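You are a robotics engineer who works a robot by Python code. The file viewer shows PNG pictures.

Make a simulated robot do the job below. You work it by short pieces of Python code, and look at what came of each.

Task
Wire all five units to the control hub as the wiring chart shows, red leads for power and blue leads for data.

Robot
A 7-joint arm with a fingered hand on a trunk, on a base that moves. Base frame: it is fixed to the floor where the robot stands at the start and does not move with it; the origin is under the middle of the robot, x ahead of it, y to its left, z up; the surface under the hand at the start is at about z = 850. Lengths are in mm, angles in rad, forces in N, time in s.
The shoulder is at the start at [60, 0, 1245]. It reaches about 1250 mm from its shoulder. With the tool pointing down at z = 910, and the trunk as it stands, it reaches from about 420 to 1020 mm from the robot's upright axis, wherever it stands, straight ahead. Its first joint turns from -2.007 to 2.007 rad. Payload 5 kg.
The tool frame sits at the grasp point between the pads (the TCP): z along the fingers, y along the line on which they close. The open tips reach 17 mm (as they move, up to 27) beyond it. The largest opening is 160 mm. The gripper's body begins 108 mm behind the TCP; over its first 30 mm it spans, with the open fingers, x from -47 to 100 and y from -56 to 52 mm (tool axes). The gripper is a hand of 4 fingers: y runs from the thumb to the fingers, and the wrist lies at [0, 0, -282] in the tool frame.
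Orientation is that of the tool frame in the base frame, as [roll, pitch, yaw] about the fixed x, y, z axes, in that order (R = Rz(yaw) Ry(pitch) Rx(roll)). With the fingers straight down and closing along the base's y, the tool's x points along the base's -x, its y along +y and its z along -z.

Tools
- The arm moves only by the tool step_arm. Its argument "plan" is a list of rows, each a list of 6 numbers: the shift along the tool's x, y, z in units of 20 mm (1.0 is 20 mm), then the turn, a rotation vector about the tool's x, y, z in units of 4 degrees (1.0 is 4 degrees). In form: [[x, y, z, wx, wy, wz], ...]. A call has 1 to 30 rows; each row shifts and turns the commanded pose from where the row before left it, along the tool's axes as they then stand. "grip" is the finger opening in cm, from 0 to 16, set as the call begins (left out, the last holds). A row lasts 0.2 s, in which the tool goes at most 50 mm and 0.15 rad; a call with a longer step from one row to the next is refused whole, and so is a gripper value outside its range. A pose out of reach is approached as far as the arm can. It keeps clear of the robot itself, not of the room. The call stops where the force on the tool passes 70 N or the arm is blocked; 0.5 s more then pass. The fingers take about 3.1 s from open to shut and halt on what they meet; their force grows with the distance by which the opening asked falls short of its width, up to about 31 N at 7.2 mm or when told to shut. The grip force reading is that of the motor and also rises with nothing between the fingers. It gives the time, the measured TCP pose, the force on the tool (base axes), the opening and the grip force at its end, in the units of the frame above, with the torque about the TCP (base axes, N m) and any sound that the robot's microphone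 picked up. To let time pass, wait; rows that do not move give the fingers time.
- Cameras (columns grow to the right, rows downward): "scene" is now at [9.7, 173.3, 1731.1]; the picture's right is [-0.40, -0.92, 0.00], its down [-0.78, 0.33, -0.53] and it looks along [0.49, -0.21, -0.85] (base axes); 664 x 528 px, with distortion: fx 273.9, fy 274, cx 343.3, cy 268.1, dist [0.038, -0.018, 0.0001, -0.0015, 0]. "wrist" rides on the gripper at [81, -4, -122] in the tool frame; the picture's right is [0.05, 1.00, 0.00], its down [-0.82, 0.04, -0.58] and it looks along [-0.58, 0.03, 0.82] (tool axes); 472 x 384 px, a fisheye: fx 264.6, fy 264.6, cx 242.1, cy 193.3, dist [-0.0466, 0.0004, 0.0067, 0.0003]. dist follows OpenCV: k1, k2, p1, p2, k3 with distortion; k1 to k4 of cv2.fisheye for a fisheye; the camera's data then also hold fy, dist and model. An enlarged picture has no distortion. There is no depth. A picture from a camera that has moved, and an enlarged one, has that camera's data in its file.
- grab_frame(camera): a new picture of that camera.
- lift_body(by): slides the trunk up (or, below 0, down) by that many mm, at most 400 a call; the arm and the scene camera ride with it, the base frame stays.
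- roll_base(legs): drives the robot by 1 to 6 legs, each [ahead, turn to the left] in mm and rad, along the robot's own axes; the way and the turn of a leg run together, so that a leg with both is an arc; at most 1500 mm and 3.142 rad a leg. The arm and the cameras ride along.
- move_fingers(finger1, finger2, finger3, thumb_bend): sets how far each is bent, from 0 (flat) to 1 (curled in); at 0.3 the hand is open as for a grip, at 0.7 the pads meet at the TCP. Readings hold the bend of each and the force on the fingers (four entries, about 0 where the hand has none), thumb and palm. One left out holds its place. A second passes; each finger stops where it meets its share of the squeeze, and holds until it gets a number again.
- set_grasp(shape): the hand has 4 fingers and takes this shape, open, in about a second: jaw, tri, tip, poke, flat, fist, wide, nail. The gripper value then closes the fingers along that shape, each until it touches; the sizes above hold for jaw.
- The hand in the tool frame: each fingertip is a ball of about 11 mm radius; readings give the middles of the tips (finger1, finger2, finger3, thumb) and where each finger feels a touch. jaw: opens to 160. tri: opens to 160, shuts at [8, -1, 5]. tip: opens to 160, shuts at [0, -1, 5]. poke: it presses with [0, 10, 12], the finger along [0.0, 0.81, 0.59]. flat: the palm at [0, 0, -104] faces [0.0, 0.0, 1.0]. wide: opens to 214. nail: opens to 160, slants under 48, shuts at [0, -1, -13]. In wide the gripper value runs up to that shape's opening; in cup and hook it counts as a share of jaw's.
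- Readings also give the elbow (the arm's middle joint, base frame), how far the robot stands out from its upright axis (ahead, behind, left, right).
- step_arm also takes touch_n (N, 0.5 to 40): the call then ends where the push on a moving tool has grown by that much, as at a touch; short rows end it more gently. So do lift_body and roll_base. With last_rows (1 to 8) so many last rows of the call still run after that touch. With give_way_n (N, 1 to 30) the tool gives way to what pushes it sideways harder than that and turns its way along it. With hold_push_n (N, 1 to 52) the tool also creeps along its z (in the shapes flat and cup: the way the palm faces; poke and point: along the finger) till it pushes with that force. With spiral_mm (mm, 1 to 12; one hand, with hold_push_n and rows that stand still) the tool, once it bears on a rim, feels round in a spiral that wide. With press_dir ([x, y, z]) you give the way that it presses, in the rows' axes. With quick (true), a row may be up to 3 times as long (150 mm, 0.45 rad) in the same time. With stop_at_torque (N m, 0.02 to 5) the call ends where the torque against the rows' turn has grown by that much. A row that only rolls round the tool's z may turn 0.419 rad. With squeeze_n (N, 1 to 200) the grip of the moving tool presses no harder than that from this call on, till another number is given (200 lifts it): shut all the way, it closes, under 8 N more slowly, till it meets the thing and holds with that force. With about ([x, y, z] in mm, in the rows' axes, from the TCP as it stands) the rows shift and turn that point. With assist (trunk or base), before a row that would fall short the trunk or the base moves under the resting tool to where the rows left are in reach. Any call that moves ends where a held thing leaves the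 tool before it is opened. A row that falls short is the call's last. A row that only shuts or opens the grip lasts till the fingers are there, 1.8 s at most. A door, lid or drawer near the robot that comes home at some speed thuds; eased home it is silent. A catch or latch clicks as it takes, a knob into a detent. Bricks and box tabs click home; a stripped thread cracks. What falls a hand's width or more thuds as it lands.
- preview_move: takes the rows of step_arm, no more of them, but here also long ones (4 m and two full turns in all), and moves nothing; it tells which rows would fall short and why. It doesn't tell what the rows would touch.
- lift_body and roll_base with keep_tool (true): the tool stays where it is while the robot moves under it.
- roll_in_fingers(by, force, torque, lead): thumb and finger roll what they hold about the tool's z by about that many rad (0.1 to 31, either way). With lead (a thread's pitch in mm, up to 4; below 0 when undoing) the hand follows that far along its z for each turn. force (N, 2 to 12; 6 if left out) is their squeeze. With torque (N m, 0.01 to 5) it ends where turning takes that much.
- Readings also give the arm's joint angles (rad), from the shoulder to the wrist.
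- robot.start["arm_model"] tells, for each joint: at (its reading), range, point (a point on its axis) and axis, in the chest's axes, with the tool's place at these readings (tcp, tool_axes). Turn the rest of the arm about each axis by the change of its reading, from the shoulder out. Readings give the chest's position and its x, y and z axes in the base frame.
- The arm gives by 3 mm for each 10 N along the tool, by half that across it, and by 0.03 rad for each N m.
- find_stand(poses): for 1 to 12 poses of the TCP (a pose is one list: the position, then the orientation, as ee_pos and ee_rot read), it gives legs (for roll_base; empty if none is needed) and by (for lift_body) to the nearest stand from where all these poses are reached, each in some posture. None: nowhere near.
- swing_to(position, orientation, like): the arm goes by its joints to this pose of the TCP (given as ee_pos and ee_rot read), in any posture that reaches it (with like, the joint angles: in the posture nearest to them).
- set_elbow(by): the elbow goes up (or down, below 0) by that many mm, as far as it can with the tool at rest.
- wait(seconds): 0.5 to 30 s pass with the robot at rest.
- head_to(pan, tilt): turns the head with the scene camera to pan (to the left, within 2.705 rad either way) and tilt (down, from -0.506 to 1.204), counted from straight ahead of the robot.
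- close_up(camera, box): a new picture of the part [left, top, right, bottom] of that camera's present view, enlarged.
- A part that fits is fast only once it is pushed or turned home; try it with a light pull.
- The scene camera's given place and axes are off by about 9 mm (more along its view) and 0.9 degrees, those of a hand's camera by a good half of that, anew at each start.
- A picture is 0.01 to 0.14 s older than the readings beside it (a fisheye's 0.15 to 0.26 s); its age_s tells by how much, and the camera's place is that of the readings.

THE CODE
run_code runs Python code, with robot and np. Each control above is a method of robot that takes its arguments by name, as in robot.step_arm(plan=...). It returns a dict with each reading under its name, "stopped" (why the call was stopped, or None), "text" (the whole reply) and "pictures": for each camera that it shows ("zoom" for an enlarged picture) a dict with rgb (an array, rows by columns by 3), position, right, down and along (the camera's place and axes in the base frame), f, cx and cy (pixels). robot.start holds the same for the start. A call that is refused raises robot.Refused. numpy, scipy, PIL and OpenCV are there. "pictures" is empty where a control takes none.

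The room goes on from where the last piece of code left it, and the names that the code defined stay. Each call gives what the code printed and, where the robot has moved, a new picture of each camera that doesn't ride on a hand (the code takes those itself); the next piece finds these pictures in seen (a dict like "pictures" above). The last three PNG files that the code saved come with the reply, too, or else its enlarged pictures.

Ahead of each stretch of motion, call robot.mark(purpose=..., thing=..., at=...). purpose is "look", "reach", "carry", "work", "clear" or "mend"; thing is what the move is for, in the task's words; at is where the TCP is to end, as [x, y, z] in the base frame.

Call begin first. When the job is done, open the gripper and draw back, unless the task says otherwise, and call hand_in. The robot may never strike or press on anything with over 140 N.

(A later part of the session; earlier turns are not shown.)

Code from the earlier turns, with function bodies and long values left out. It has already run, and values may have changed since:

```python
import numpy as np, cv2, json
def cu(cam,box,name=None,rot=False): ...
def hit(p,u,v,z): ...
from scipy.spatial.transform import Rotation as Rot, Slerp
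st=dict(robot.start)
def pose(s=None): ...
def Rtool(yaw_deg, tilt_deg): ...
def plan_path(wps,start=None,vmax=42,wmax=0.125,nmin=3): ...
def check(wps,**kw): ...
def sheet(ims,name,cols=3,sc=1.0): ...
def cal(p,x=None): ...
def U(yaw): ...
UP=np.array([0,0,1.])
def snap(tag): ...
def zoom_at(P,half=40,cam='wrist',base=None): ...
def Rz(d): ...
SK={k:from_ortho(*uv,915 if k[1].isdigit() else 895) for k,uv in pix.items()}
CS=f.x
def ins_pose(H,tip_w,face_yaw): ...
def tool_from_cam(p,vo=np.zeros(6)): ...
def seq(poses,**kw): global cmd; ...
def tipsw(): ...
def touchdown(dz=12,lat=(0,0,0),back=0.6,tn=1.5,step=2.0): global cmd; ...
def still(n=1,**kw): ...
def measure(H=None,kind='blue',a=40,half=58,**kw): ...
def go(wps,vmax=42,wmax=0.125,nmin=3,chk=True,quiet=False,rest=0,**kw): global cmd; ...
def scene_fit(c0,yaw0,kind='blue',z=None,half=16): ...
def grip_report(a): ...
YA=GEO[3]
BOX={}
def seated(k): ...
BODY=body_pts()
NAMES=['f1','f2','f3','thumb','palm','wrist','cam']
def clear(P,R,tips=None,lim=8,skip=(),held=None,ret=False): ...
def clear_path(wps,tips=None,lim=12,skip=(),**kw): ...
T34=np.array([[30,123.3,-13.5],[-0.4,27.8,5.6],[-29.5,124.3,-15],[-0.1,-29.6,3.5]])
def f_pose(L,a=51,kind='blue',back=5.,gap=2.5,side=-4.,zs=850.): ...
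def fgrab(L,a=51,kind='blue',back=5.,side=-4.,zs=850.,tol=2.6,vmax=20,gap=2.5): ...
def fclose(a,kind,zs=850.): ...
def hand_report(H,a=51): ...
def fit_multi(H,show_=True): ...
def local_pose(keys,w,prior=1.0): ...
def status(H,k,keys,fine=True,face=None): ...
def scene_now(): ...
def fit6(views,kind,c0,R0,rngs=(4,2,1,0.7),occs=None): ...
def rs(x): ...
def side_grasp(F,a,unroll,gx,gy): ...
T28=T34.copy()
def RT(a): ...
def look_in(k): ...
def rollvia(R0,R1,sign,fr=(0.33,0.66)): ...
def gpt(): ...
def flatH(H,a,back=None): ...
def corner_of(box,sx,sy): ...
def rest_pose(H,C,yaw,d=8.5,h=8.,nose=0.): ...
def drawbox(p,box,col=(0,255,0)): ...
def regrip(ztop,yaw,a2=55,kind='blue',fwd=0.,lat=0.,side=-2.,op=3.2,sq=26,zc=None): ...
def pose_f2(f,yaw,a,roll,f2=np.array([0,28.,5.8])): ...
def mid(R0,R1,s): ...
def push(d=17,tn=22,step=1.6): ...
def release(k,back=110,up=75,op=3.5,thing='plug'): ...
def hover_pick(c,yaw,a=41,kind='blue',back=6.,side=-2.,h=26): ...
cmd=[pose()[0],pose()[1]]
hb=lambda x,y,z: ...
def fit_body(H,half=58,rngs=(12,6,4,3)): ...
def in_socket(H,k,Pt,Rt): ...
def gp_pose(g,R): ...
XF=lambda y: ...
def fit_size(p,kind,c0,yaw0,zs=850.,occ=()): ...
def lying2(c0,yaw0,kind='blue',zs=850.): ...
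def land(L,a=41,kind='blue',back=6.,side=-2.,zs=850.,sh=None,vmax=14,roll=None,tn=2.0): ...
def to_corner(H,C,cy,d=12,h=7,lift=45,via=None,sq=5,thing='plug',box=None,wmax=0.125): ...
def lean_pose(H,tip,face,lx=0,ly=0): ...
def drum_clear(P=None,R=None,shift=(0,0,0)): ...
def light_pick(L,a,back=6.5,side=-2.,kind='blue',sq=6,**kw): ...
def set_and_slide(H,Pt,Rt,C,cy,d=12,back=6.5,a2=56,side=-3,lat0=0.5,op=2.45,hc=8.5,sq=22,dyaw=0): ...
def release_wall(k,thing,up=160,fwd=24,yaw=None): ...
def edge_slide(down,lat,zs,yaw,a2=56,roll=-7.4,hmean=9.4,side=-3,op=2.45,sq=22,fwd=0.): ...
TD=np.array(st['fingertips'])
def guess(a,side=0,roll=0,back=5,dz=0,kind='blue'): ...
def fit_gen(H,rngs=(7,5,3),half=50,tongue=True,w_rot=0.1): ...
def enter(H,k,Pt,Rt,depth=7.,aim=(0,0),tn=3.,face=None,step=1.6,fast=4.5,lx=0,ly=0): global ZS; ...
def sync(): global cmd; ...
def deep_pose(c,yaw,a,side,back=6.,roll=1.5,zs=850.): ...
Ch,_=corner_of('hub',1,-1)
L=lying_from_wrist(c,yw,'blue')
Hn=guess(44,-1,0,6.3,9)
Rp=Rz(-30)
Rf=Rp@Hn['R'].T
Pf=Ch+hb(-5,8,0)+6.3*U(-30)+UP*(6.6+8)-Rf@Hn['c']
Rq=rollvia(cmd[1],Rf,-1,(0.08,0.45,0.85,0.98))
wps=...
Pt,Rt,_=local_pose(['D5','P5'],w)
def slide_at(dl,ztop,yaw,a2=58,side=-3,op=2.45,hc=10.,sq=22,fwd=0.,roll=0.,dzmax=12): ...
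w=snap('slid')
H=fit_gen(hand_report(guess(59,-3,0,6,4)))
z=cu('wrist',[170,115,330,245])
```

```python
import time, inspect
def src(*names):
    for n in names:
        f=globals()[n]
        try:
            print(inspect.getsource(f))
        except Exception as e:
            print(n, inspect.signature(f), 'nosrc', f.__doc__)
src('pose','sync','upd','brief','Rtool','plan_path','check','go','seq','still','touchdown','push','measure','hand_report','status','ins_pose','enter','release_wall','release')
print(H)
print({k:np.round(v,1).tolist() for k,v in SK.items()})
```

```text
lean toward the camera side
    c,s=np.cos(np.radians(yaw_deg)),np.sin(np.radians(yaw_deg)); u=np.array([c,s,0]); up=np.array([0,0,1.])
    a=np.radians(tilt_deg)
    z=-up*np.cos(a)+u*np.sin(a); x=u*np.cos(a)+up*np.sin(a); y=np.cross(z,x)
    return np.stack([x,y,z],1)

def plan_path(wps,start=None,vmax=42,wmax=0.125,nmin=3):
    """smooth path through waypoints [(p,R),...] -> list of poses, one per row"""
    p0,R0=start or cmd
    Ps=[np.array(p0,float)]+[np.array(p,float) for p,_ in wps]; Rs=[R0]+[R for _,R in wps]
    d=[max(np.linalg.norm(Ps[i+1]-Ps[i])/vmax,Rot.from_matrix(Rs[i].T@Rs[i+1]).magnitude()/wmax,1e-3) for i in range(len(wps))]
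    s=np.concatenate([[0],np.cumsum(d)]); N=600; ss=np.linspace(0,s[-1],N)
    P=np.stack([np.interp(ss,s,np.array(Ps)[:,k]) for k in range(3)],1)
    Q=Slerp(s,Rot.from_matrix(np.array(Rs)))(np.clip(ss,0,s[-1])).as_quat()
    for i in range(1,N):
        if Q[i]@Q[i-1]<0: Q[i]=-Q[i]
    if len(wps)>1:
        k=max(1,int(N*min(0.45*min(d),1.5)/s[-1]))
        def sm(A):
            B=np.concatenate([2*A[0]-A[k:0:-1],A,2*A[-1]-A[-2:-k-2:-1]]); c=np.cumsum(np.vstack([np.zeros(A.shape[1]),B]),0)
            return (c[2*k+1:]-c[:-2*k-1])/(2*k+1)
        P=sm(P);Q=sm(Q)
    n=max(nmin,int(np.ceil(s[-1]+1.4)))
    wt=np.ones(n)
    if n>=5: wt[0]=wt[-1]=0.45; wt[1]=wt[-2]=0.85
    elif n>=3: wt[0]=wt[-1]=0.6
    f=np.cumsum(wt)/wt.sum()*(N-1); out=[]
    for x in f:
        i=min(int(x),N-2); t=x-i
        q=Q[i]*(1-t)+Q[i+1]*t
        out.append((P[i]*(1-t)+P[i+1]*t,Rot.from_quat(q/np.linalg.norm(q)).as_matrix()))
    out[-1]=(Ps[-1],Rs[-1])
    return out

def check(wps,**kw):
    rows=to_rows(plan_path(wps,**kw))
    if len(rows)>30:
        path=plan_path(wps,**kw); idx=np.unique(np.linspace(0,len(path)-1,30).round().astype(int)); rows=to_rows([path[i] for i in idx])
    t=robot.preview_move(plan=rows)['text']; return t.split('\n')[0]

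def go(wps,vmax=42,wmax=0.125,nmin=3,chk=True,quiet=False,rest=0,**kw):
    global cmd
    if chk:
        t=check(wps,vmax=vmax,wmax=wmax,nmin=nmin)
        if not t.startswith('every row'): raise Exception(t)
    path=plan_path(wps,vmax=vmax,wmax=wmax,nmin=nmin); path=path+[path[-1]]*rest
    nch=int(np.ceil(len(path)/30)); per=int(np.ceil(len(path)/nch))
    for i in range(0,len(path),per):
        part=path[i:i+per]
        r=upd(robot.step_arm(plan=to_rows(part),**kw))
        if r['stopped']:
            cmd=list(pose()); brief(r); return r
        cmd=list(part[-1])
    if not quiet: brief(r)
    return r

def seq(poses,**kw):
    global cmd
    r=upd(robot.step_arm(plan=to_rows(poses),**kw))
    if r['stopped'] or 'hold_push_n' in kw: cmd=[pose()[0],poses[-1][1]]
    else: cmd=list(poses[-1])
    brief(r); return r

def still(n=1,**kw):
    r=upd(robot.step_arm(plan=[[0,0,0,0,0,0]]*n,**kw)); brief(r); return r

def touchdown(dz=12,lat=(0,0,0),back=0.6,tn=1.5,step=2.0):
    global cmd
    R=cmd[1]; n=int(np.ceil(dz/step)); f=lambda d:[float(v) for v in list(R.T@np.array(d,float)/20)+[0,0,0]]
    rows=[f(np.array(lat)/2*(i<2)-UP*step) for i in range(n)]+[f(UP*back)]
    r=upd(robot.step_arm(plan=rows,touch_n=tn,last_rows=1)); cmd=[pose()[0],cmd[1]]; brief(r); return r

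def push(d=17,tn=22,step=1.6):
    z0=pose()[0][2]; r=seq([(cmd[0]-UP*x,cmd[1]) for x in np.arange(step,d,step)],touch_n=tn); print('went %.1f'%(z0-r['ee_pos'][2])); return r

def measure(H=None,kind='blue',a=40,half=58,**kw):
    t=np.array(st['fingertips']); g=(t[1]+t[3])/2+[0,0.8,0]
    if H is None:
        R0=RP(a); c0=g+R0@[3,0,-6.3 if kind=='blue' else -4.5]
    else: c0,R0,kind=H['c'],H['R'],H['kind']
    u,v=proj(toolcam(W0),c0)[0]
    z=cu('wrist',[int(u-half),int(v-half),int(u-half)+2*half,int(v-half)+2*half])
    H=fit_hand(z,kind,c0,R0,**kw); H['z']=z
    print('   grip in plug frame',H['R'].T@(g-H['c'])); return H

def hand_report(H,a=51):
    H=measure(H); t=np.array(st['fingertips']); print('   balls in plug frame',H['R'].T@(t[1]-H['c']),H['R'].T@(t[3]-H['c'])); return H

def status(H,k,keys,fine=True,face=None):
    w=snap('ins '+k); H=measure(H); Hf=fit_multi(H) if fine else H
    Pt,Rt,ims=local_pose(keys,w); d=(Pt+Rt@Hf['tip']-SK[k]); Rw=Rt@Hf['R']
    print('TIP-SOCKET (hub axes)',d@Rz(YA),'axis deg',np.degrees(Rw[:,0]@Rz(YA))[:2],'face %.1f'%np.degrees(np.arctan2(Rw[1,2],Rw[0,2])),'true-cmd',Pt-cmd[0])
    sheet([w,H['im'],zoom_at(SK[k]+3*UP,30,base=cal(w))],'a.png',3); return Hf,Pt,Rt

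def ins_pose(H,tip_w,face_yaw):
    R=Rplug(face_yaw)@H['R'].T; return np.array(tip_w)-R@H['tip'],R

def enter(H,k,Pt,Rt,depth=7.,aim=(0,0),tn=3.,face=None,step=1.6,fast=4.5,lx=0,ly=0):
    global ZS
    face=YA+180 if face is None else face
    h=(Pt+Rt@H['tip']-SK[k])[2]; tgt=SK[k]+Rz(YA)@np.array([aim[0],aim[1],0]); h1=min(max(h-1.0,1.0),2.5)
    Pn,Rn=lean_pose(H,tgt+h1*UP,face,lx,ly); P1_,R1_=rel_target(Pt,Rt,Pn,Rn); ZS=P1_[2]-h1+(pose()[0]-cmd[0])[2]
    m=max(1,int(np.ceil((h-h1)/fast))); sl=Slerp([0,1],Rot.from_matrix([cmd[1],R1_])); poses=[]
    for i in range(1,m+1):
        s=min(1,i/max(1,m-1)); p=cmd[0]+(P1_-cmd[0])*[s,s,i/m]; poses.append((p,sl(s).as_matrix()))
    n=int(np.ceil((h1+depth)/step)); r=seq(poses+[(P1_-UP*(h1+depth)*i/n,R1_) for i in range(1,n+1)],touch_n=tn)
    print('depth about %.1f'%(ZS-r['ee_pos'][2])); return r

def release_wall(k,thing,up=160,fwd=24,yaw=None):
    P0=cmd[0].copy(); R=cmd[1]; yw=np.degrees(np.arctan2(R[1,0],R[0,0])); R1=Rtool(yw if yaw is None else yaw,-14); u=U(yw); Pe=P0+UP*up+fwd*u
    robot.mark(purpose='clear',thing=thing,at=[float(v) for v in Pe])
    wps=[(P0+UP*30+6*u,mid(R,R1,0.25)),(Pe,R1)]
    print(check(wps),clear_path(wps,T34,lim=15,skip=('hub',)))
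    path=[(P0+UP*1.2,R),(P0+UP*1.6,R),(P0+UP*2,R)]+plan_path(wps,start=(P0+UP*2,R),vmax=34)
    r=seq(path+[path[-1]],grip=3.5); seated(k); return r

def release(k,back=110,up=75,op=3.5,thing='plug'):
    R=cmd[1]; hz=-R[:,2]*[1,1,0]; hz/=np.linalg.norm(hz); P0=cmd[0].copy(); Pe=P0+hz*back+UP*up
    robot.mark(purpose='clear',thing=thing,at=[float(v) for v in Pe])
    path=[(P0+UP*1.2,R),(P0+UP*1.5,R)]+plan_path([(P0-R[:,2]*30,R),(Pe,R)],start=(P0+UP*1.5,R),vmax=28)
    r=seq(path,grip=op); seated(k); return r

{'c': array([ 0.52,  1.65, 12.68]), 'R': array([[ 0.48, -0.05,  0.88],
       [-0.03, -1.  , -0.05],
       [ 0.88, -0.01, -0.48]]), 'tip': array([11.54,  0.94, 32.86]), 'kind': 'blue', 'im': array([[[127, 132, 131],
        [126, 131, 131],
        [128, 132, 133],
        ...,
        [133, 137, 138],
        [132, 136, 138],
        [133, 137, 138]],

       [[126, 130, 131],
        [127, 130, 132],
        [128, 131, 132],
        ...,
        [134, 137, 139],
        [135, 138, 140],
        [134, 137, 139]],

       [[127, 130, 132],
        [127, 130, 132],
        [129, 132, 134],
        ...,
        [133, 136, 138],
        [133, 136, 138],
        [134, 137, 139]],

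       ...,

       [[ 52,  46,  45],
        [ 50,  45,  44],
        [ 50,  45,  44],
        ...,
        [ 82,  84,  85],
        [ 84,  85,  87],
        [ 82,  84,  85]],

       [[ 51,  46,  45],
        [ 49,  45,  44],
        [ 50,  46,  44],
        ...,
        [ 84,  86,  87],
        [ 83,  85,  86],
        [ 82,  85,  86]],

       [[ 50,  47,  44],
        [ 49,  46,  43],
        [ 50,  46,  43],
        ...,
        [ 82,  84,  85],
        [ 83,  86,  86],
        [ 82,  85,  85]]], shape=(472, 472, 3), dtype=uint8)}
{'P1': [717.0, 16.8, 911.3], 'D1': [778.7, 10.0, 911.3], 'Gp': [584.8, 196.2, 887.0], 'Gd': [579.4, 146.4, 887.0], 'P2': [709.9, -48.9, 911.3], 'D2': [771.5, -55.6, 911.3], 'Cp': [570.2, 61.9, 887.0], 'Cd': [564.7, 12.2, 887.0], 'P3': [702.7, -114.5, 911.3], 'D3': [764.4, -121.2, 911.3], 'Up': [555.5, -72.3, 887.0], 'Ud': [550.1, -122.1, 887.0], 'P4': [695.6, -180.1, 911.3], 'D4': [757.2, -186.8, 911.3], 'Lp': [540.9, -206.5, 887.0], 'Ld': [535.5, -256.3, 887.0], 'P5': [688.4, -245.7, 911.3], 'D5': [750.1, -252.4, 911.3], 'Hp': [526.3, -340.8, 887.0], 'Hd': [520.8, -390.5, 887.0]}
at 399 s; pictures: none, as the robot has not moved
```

```python
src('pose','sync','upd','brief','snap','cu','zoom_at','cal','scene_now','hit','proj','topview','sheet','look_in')
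print(cmd[0],pose()[0])
```

```text
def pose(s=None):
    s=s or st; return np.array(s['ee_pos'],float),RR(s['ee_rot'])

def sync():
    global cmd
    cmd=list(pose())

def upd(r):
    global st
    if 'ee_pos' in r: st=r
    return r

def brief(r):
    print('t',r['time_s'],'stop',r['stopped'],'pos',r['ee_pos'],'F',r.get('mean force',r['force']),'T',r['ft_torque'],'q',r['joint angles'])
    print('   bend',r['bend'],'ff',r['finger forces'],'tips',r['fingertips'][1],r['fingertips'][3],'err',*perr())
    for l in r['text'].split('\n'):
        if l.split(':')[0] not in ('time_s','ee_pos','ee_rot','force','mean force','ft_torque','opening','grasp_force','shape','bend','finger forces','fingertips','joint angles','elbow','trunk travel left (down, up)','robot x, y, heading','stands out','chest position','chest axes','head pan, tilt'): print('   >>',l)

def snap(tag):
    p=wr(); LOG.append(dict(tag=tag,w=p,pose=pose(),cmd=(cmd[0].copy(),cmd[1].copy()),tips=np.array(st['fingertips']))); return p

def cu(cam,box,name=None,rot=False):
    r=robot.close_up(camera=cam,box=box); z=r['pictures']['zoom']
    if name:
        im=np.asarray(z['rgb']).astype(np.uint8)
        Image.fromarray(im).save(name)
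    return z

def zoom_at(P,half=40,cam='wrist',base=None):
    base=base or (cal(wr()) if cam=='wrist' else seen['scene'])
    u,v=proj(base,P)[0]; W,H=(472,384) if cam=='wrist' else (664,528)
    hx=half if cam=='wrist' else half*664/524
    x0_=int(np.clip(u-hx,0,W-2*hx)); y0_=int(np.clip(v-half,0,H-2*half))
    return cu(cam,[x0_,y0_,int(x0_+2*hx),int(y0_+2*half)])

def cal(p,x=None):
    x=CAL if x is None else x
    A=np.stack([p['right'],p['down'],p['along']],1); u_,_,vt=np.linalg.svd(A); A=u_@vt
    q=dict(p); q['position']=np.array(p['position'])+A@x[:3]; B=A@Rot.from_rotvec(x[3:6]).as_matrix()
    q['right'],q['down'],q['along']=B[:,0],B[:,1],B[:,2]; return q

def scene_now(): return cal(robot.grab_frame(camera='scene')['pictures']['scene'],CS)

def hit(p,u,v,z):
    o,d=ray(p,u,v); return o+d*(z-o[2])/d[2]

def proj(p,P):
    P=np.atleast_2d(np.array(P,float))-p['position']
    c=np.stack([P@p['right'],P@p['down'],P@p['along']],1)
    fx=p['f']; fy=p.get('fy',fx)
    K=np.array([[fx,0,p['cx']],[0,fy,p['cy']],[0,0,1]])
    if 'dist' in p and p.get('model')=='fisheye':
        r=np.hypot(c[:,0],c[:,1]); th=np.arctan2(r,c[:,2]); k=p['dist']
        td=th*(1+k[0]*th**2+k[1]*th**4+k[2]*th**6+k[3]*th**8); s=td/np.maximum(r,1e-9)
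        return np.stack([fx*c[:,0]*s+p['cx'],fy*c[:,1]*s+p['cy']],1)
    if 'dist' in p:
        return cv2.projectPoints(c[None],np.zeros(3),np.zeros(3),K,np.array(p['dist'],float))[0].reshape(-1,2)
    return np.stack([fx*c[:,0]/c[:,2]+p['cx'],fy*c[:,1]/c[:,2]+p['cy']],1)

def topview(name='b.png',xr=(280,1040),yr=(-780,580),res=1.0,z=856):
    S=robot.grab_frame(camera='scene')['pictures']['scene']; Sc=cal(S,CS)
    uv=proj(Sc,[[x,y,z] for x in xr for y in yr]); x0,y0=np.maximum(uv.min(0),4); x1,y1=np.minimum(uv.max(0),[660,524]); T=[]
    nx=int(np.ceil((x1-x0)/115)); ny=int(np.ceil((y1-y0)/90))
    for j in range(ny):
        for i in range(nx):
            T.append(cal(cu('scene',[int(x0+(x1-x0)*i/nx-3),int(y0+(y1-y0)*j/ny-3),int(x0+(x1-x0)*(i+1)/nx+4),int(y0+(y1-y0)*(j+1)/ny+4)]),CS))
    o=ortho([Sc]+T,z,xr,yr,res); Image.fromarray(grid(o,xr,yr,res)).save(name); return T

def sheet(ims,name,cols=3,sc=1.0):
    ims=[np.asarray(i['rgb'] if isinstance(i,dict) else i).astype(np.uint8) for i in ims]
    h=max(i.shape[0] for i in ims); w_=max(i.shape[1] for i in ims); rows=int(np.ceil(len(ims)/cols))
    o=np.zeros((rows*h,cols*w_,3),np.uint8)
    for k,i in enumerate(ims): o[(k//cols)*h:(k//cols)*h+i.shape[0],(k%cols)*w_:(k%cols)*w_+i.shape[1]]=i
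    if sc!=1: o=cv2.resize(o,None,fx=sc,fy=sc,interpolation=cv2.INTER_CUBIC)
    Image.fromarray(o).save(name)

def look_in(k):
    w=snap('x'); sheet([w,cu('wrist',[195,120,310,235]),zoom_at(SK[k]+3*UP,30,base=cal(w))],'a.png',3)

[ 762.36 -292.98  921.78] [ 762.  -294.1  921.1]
at 399 s; pictures: none, as the robot has not moved
```

```python
robot.mark(purpose='reach',thing="lamp's blue data lead, hub plug",at=[float(v) for v in cmd[0]])
r=still(1,grip=0,squeeze_n=22); grip_report(58)
H=hand_report(H); sheet([snap('closed'),H['im']],'a.png',2)
print(tipsw())
```

```text
t 399.8 stop None pos [762.9, -293.4, 921.3] F [0.48, -0.16, 1.37] T [0.04, -0.02, -0.04] q [-0.023, 1.265, -0.37, 1.937, 0.227, -0.942, 2.014]
   bend [0.03, 0.64, 0.03, 0.65] ff [0.1, 9.9, 0.0, 0.1, 11.6, 0.0] tips [-0.1, 22.0, 5.7] [-0.3, -22.0, 4.1] err [ 0.54 -0.42 -0.48] [ 0.49 -0.02  0.21]
   >> touch: [-, [0.2, 14.1, 5.8], -, [-1.4, -13.1, 3.8]]
   >> joints allow a turn about the tool's z of: [2.793, -2.269]
contacts/tilt [([0.2, 14.1, 5.8], -2.9), ([-1.4, -13.1, 3.8], 6.4)] forces 9.9 11.6 span 44.0
in hand: c [ 0.42  1.8  14.02] tip [11.62  0.98 34.09] pitch a 60.8 side -2.0 roll -2.2 rms 0.45 [81, 24, 23]
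   grip in plug frame [-8.23  1.15  3.95]
   balls in plug frame [ -8.23 -20.04   2.85] [-8.16 23.93  5.12]
[[ 700.66 -399.08  950.04]
 [ 755.08 -314.43  917.71]
 [ 674.48 -380.37  899.51]
 [ 777.66 -276.67  919.46]]
at 400 s; pictures: scene, a.png
```

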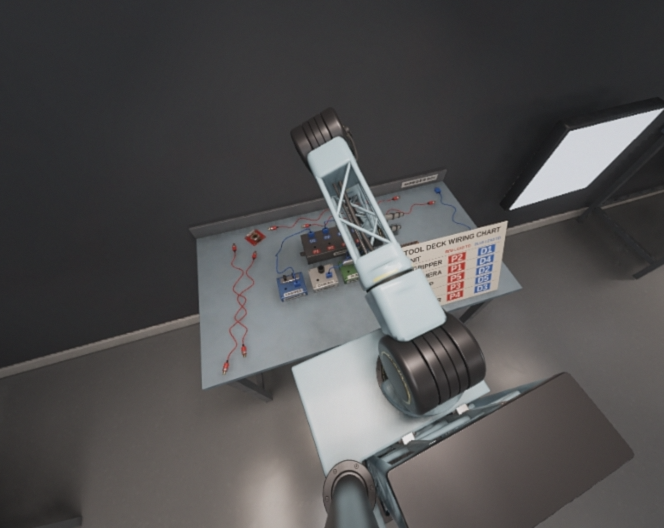

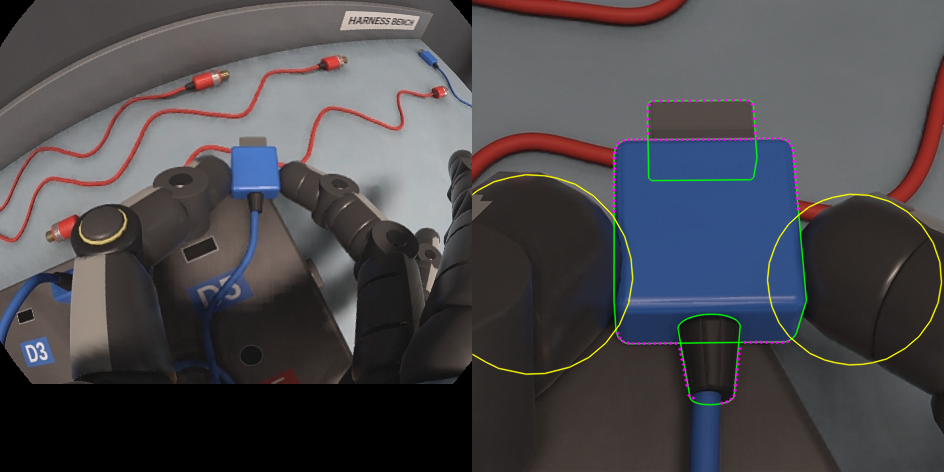

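```python
sync()
H=fit_multi(H)
P1,R1=ins_pose(H,SK['D5']+14*UP,YA); print(P1,R1[:,2])
R0=cmd[1]
wps=[(cmd[0]+[0,0,30],mid(R0,R1,0.08)),(P1+[4,-8,32],mid(R0,R1,0.7)),(P1,R1)]
print(check(wps,vmax=30)); 
TDc=np.array(st['fingertips']); TDc[0]=[30,95,4]; TDc[2]=[-30,95,4]
print(clear_path(wps,TDc,lim=14,vmax=30))
print(clear(P1,R1,TDc,lim=25))
Pi,Ri=ins_pose(H,SK['D5']-10*UP,YA); print(clear(Pi,Ri,TDc,lim=25))
for p,R in plan_path(wps,vmax=30): print(p+R@H['tip'],p+R@H['c'])
```

```text
fine: c [ 0.46  1.83 13.96] tip [11.61  0.98 34.05] a 61.0 side -2.1 roll -2.1 med 0.14 grip [-8.17  1.99  3.89]
[ 756.69 -251.09  960.64] [-0.48  0.04 -0.87]
every row is in reach
{'f2/hub': (13.3, '1/15'), 'thumb/hub': (8.6, '1/15'), 'thumb/plugD4': (12.8, '1/15')}
{'thumb/plugD4': 15.6}
{'f2/hub': 10.5, 'thumb/hub': 8.6, 'thumb/plugD4': 5.4}
[ 791.8  -312.63  924.2 ] [ 771.97 -301.16  926.24]
[ 791.11 -310.67  938.75] [ 771.33 -299.71  942.95]
[ 789.73 -305.56  940.92] [ 770.27 -295.28  947.61]
[ 787.93 -300.2   942.39] [ 769.08 -290.66  951.49]
[ 785.74 -294.75  944.09] [ 767.77 -286.04  955.51]
[ 783.18 -289.24  946.07] [ 766.36 -281.41  959.66]
[ 780.3  -283.7   948.37] [ 764.86 -276.79  963.96]
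[ 777.12 -278.13  951.03] [ 763.3  -272.17  968.42]
[ 773.68 -272.56  954.06] [ 761.68 -267.58  973.04]
[ 770.   -267.09  957.03] [ 760.   -263.09  977.35]
[ 765.64 -263.14  951.42] [ 757.8  -260.13  972.84]
[ 760.98 -259.8   942.99] [ 755.42 -257.74  965.21]
[ 756.24 -256.53  935.  ] [ 753.06 -255.4   957.75]
[ 752.2  -253.83  928.56] [ 751.09 -253.45  951.53]
[ 750.06 -252.43  925.29] [ 750.06 -252.43  948.29]
at 400 s; pictures: scene, 1122_zoom.png, 1123_zoom.png
```

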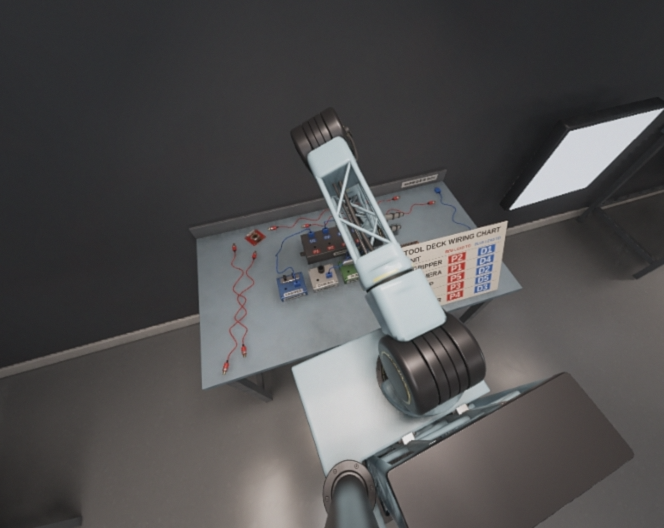

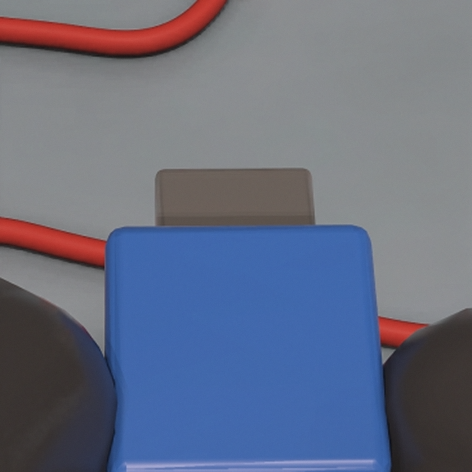

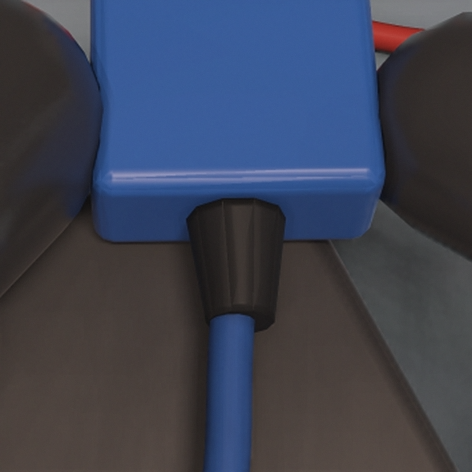

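```python
robot.mark(purpose='carry',thing="lamp's blue data lead, plug for hub socket D5",at=[float(v) for v in ins_pose(H,SK['D5']-10*UP,YA)[0]])
r=go(wps,vmax=30,rest=2); grip_report(60)
H,Pt,Rt=status(H,'D5',['D5'])
```

```text
t 403.7 stop None pos [754.5, -251.0, 960.3] F [-0.2, -0.11, -0.25] T [-0.02, -0.02, 0.03] q [0.372, 1.319, 0.152, 0.967, -0.26, 1.37, 1.548]
   bend [0.27, 0.64, 0.28, 0.65] ff [0.0, 11.1, 0.0, 0.0, 11.1, 0.0] tips [-0.4, 22.2, 7.0] [-0.3, -22.0, 4.1] err [-2.19  0.09 -0.34] [-0.18 -0.04  0.03]
   >> touch: [-, [-0.1, 14.1, 6.1], -, [0.3, -11.2, 3.8]]
   >> joints allow a turn about the tool's z of: [1.92, -4.887]
contacts/tilt [([-0.1, 14.1, 6.1], -2.2), ([0.3, -11.2, 3.8], -2.1)] forces 11.1 11.1 span 44.2
in hand: c [-0.59  1.56 14.4 ] tip [12.77  0.52 33.09] pitch a 54.4 side -2.6 roll -1.0 rms 0.79 [64, 23, 23]
   grip in plug frame [-7.02  0.89  5.36]
fine: c [-0.6   1.58 14.45] tip [12.71  0.55 33.18] a 54.6 side -2.5 roll -1.3 med 0.42 grip [-7.04  1.67  5.4 ]
D5 [-0.45 -1.34  0.  ] 0.26 60 2.5 True
TIP-SOCKET (hub axes) [-0.12  2.94 14.51] axis deg [6.34 0.2 ] face -6.8 true-cmd [-1.22  2.71  0.29]
at 404 s; pictures: scene, a.png
```

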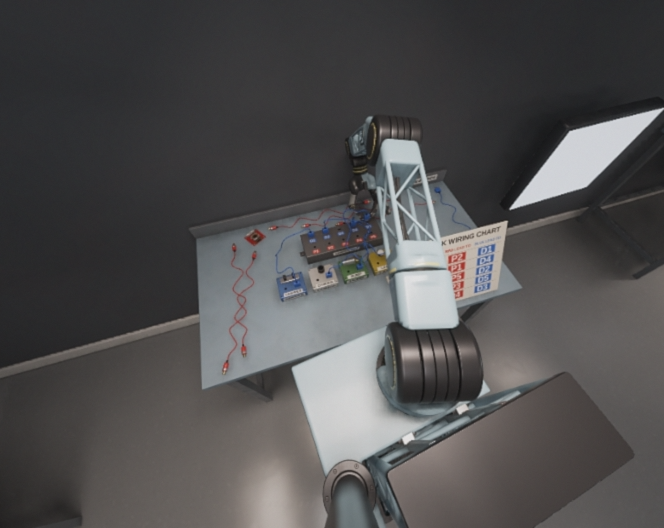

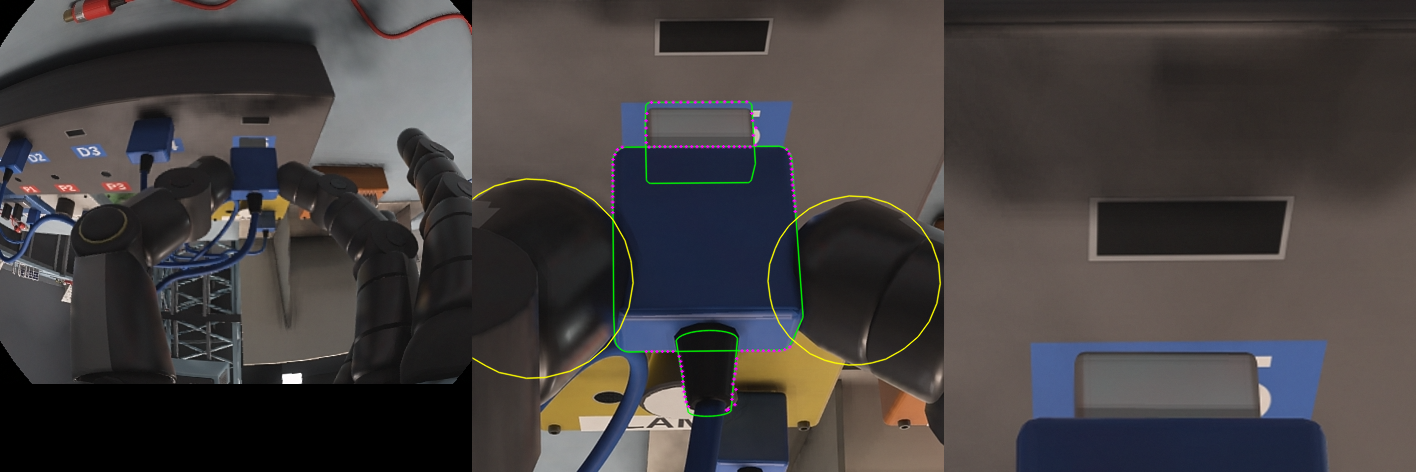

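```python
Hg=fit_gen(H); Hg=fit_gen(Hg,rngs=(4,3))
in_socket(Hg,'D5',Pt,Rt)
for lx in (0,-2,-4):
    Pn,Rn=lean_pose(Hg,SK['D5']-10*UP,YA,lx,0); print(lx,clear(Pn,Rn,TDc,lim=25))
    Pn,Rn=lean_pose(Hg,SK['D5']+2*UP,YA,lx,0); print(lx,clear(Pn,Rn,TDc,lim=25))
sheet([Hg['im']]+H['ims'],'a.png',3)
print(BODY[:3],len(BODY),NAMES,BOX['wall'])
```

```text
gen: c [-0.58  1.53 14.46] tip [12.72  0.47 33.19] a 54.6 side -2.6 roll -0.5 med 0.39 balls [ -6.92 -20.42   4.28] [-7.19 23.82  6.45]
gen: c [-0.59  1.52 14.49] tip [12.69  0.47 33.23] a 54.7 side -2.6 roll -0.5 med 0.39 balls [ -6.94 -20.42   4.29] [-7.22 23.82  6.46]
tip [-0.17  3.03 14.47] axis [6.24 0.28] face -7.6 balls [array([  0.36, -17.64,  44.55]), array([ 3.52, 26.54, 45.39])]
0 {'f2/hub': 10.1, 'thumb/hub': 7.7, 'wrist/wall': 0.4, 'thumb/plugD4': 6.9}
0 {'f2/hub': 22.1, 'thumb/hub': 19.7, 'wrist/wall': 0.4, 'thumb/plugD4': 9.7}
-2 {'f2/hub': 10.3, 'thumb/hub': 7.9, 'wrist/wall': 9.7, 'thumb/plugD4': 5.9}
-2 {'f2/hub': 22.3, 'thumb/hub': 19.9, 'wrist/wall': 9.7, 'thumb/plugD4': 9.2}
-4 {'f2/hub': 10.4, 'thumb/hub': 8.1, 'wrist/wall': 19.2, 'thumb/plugD4': 4.9}
-4 {'f2/hub': 22.4, 'thumb/hub': 20.1, 'wrist/wall': 19.2, 'thumb/plugD4': 8.9}
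[(4, 0, array([ -28,  -34, -125]), 21.0), (4, 0, array([ -28,    0, -125]), 21.0), (4, 0, array([ -28,   34, -125]), 21.0)] 24 ['f1', 'f2', 'f3', 'thumb', 'palm', 'wrist', 'cam'] (array([1105.29,  -13.17, 1500.  ]), array([ 100., 2000., 1500.]), array([[ 0.99,  0.11,  0.  ],
       [-0.11,  0.99, -0.  ],
       [-0.  ,  0.  ,  1.  ]]))
at 404 s; pictures: a.png
```

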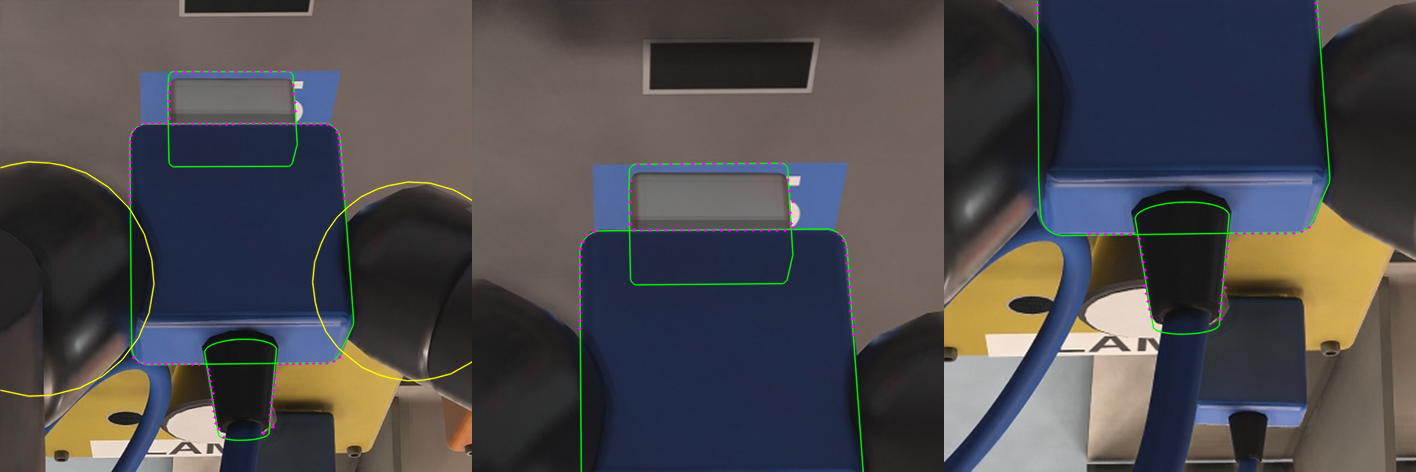

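```python
Hb=fit_gen(H,tongue=False,rngs=(8,5,3)); Hb2=fit_gen(Hb,rngs=(3,2.5))
in_socket(Hb2,'D5',Pt,Rt)
sheet([Hb['im'],Hb2['im']],'a.png',2,1.5)
```

```text
gen: c [ 0.08  1.43 13.59] tip [11.47  0.56 33.54] a 60.3 side -2.2 roll -1.0 med 0.26 balls [ -6.73 -20.58   2.49] [-7.54 23.65  4.8 ]
gen: c [ 0.14  1.45 13.52] tip [11.41  0.64 33.55] a 60.6 side -2.0 roll -1.4 med 0.20 balls [ -6.67 -20.59   2.23] [-7.6  23.62  4.81]
tip [-1.45  2.91 14.82] axis [ 0.29 -0.14] face -7.0 balls [array([  0.36, -17.64,  44.55]), array([ 3.52, 26.54, 45.39])]
at 404 s; pictures: a.png
```

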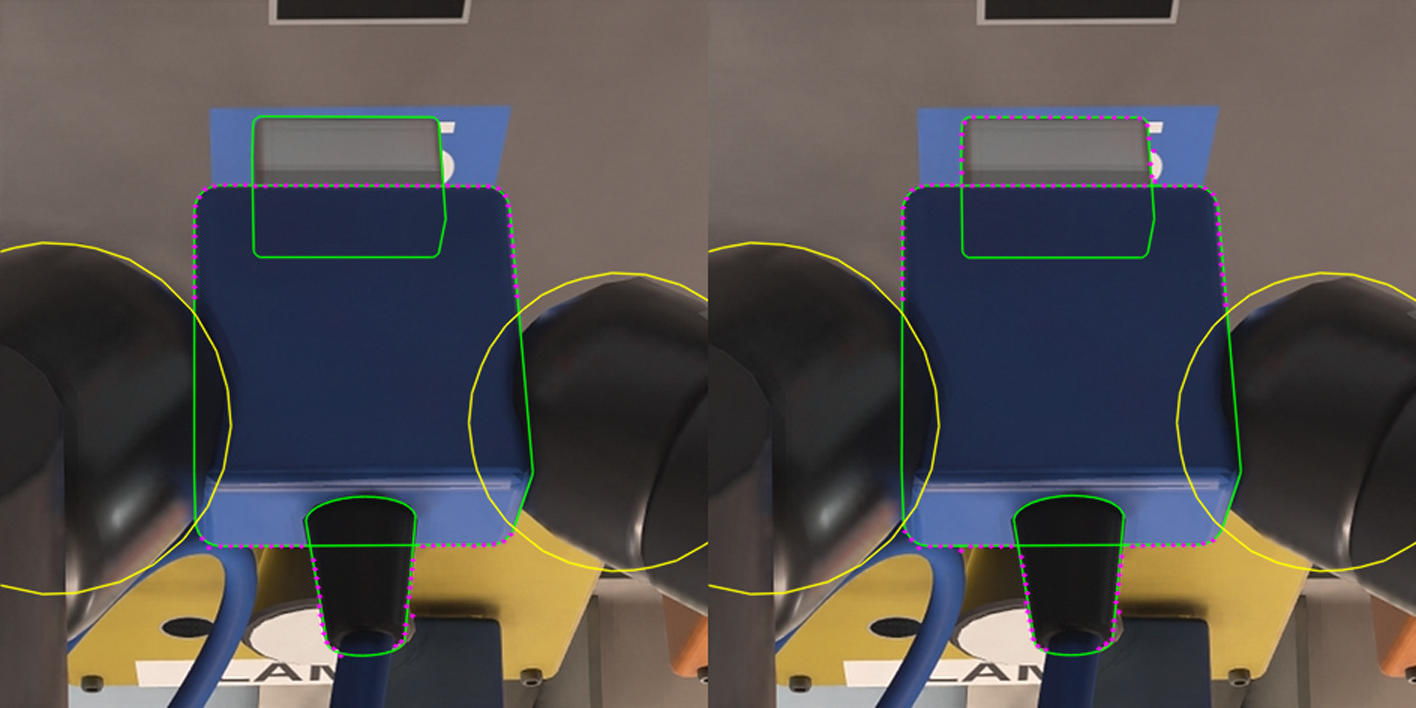

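```python
H=Hb2
robot.mark(purpose='work',thing="lamp's blue data lead, into hub socket D5",at=[float(v) for v in ins_pose(H,SK['D5']-10*UP,YA)[0]])
r=enter(H,'D5',Pt,Rt,aim=(-0.4,0),tn=5.5,face=YA); grip_report(60)
w=snap('entered D5'); Hn=fit_gen(H,tongue=False,rngs=(5,3)); Pt,Rt=tool_from_cam(w)
sheet([w,Hn['im'],zoom_at(SK['D5']+3*UP,30,base=cal(w))],'a.png',3)
```

```text
t 406.0 stop None pos [757.1, -253.4, 941.1] F [0.2, -0.4, 3.6] T [-0.04, 0.05, -0.01] q [0.368, 1.356, 0.145, 0.93, -0.262, 1.367, 1.536]
   bend [0.27, 0.65, 0.27, 0.65] ff [0.0, 19.0, 0.0, 0.0, 18.8, 0.0] tips [-0.1, 21.8, 6.1] [-0.6, -21.5, 3.7] err [-0.47  0.71  2.32] [-0.4  -0.31 -0.24]
   >> touch: [-, [0.0, 14.5, 5.7], -, [-0.3, -12.3, 4.2]]
   >> joints allow a turn about the tool's z of: [1.745, -4.887]
depth about 4.3
contacts/tilt [([0.0, 14.5, 5.7], -0.0), ([-0.3, -12.3, 4.2], 1.3)] forces 19.0 18.8 span 43.3
gen: c [ 0.23  1.44 12.53] tip [10.6   0.49 33.04] a 63.2 side -2.4 roll 1.2 med 0.92 balls [ -6.72 -20.05   3.01] [-7.3  23.32  2.77]
at 406 s; pictures: scene, a.png
```

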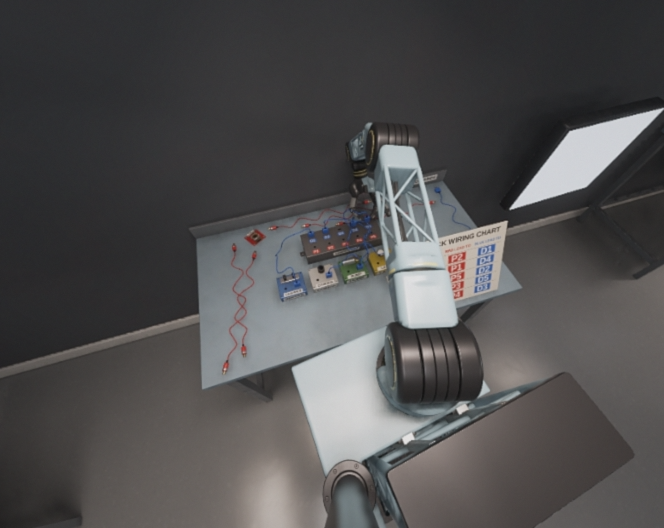

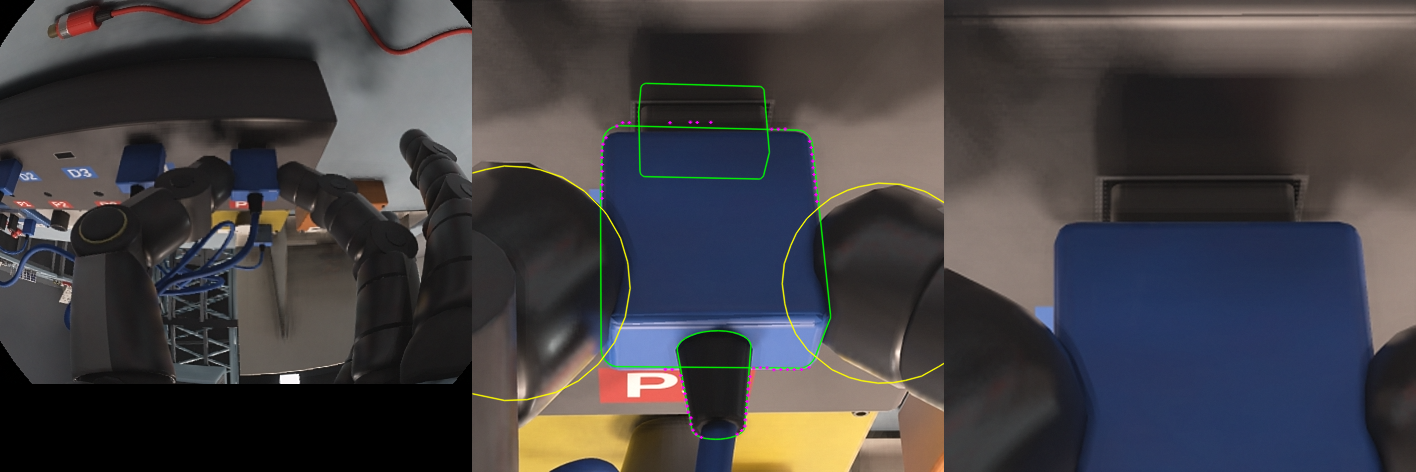

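```python
z0=pose()[0][2]; sync()
r=seq([(cmd[0]-UP*x,cmd[1]) for x in np.arange(1.7,17,1.7)],touch_n=23,grip=0,squeeze_n=26); print('went %.1f'%(z0-r['ee_pos'][2])); grip_report(60)
look_in('D5')
```

```text
t 408.1 stop None pos [757.1, -253.2, 933.0] F [-1.5, 3.3, 24.8] T [-0.04, 0.11, 0.01] q [0.363, 1.381, 0.141, 0.901, -0.26, 1.381, 1.531]
   bend [0.27, 0.65, 0.27, 0.65] ff [0.1, 29.7, 0.0, 0.0, 31.9, 0.0] tips [-0.1, 21.8, 6.1] [0.4, -20.3, 3.4] err [0.  0.2 7.2] [0.11 0.39 0.03]
   >> touch: [-, [0.5, 14.9, 6.1], -, [0.5, -11.1, 2.7]]
   >> joints allow a turn about the tool's z of: [1.745, -4.887]
   >> heard: snap
went 8.1
contacts/tilt [([0.5, 14.9, 6.1], 4.7), ([0.5, -11.1, 2.7], -5.8)] forces 29.7 31.9 span 42.1
at 408 s; pictures: scene, a.png
```

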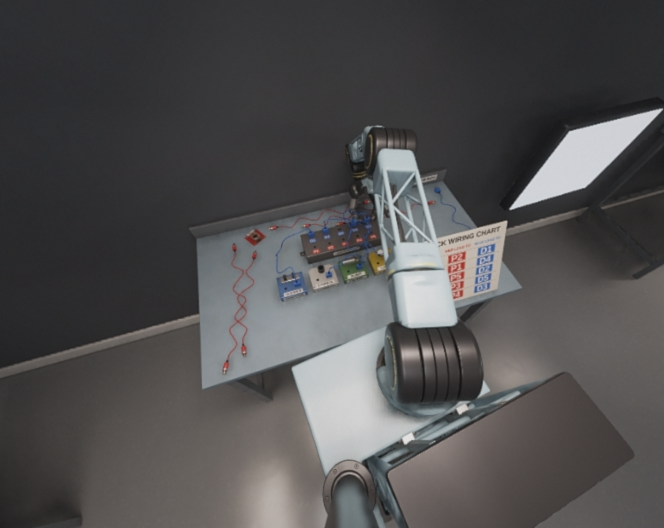

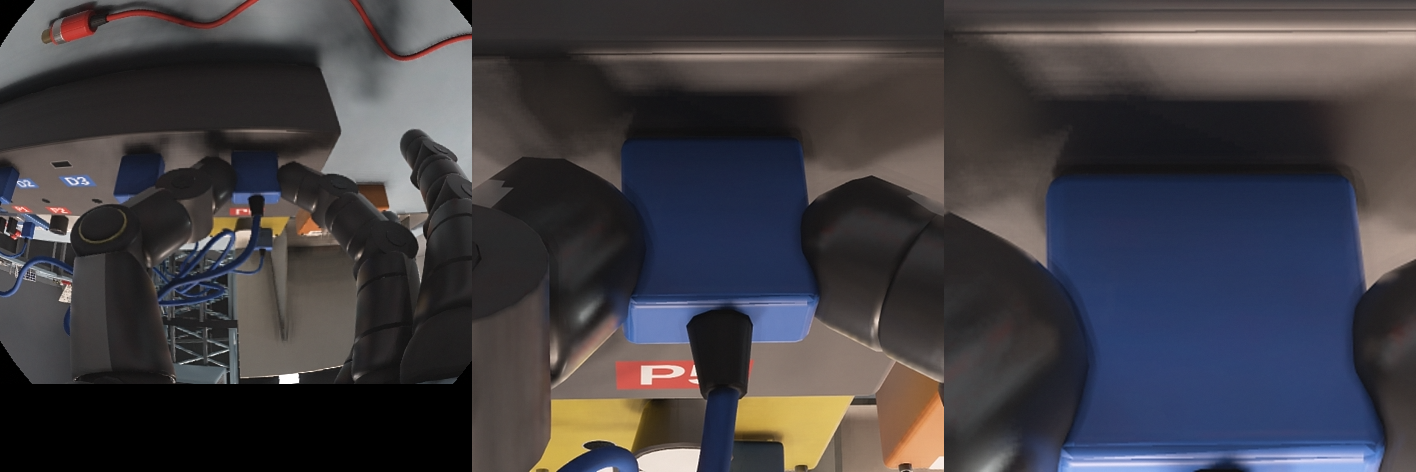

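```python
L5,zz=scene_fit(np.array([837.5,-717,856]),-5)
S=scene_now()
z1=cu('scene',[400,160,540,300]); 
sheet([zz,z1],'a.png',2)
seated('D5')
Hd_=guess(60,-2,0,7,4)
for k in ('D3','Hd'):
    for dz in (14,-10):
        P,R=ins_pose(Hd_,SK[k]+dz*UP,YA); print(k,dz,clear(P,R,TDc,lim=20))
print(BOX['table'],BOX['chart'],BOX['chartfoot'],BOX['strut'],BOX['unitH'])
```

```text
blue [ 836.25 -715.77  856.6 ] -5.2 0.51 125
D3 14 {'f1/plugD4': 17.1, 'f2/plugD4': 17.1, 'thumb/plugD2': 14.8}
D3 -10 {'f1/hub': 0.5, 'f2/hub': 9.3, 'thumb/hub': 7.4, 'f1/plugD4': 17.1, 'f2/plugD4': 5.9, 'f3/plugD4': 7.2, 'thumb/plugD2': 4.2, 'f3/plugD5': 19.6}
Hd 14 {}
Hd -10 {'f2/unitH': 9.4, 'thumb/unitH': 7.6, 'f2/fins': 11.8, 'thumb/fins': 5.7}
(array([ 619.45, -112.25,  800.  ]), array([345., 655.,  50.]), array([[ 0.99,  0.11,  0.  ],
       [-0.11,  0.99, -0.  ],
       [-0.  ,  0.  ,  1.  ]])) (array([ 341.54, -411.28,  987.  ]), array([  5.  , 210.  , 154.13]), array([[ 0.87,  0.11,  0.48],
       [-0.09,  0.99, -0.05],
       [-0.48,  0.  ,  0.88]])) (array([ 361.8 , -416.97,  853.  ]), array([100., 212.,   3.]), array([[ 0.99,  0.11,  0.  ],
       [-0.11,  0.99, -0.  ],
       [-0.  ,  0.  ,  1.  ]])) (array([ 386.66, -419.67,  930.  ]), array([ 50., 135.,  80.]), array([[ 0.99,  0.11,  0.  ],
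       [-0.11,  0.99, -0.  ],
       [-0.  ,  0.  ,  1.  ]])) (array([ 535.7 , -366.83,  868.53]), array([48. , 53. , 18.6]), array([[ 0.99,  0.11,  0.  ],
       [-0.11,  0.99, -0.  ],
       [-0.  ,  0.  ,  1.  ]]))
at 408 s; pictures: a.png
```

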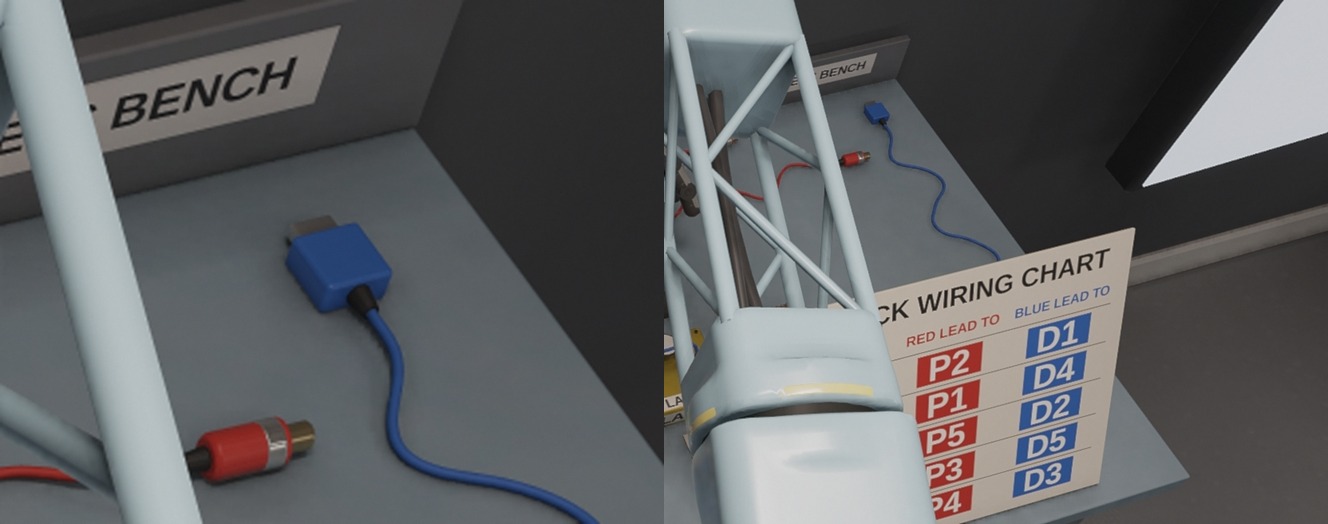

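```python
print(T34,T28,TD)
c5=np.array([836.3,-715.8,856.6])
for a in (56,60,64,68):
    P,R=deep_pose(c5,-5.2,a,-2,back=6.5)
    print(a,P,'parked',clear(P,R,T34,lim=14,skip=('looseB5f',)),'\n    droop',clear(P,R,TD,lim=14,skip=('looseB5f',)))
    Hq=guess(a,-2,0,6.5,5.5)
    Pi,Ri=ins_pose(Hq,SK['Hd']-10*UP,YA); print('    Hd',clear(Pi,Ri,TDc,lim=14))
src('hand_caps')
S=scene_now()
for u,v in [(471,228),(520,287)]: print(hit(S,u,v,850))
z=cal(cu('scene',[430,165,480,205]),CS); z2=cal(cu('scene',[440,190,490,230]),CS)
sheet([drawbox(z,'table') if False else z,z2],'a.png',2); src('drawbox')
```

```text
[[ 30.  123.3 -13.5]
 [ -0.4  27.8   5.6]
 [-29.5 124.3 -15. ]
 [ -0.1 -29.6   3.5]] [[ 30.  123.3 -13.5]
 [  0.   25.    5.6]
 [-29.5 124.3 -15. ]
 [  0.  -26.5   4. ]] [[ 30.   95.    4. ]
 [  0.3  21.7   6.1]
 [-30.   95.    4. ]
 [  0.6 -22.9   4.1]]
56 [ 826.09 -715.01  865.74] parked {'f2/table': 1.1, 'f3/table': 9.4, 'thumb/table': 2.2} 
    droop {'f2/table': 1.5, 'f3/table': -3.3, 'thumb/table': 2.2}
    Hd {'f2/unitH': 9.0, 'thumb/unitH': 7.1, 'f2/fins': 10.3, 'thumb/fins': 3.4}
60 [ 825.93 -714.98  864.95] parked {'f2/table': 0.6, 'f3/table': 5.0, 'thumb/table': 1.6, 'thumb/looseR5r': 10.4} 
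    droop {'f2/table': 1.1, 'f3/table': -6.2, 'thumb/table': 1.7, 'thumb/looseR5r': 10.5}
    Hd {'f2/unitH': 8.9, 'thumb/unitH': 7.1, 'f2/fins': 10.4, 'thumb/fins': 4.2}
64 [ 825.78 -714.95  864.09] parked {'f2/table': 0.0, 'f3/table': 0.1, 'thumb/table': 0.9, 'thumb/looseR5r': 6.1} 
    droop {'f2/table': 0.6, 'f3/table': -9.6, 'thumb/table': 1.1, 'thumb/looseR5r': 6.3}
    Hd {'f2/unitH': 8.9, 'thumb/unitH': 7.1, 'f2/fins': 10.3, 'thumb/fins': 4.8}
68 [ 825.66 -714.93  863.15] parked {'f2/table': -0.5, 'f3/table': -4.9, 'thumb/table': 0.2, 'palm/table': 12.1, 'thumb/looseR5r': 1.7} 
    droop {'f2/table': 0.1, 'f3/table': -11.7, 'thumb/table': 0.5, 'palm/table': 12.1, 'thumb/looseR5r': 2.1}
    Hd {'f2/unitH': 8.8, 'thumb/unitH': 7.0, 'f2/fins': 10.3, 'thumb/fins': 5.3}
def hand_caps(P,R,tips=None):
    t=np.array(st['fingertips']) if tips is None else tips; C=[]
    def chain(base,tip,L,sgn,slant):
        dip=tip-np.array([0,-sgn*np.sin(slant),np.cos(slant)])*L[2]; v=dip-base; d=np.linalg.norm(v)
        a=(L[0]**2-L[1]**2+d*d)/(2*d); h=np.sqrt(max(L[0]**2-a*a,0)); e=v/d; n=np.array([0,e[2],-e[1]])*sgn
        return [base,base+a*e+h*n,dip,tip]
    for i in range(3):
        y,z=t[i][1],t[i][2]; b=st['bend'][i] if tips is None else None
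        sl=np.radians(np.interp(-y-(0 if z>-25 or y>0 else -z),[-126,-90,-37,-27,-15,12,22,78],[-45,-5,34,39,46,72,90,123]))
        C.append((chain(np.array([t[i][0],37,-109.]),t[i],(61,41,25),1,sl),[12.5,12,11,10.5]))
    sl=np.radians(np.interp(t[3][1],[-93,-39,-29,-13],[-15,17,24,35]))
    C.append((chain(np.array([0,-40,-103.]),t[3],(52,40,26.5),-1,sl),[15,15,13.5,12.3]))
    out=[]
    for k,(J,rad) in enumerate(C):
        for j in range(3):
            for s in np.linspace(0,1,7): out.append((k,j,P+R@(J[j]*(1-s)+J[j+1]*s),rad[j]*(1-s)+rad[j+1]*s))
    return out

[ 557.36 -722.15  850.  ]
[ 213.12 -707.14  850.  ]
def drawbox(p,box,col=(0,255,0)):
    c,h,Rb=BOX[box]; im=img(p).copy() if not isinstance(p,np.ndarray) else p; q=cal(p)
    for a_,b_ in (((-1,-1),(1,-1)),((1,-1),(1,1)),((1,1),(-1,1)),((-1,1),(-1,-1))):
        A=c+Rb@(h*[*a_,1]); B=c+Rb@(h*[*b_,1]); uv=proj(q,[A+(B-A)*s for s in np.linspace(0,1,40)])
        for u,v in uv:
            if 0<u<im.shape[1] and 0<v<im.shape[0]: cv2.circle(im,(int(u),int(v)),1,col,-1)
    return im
at 408 s; pictures: a.png
```

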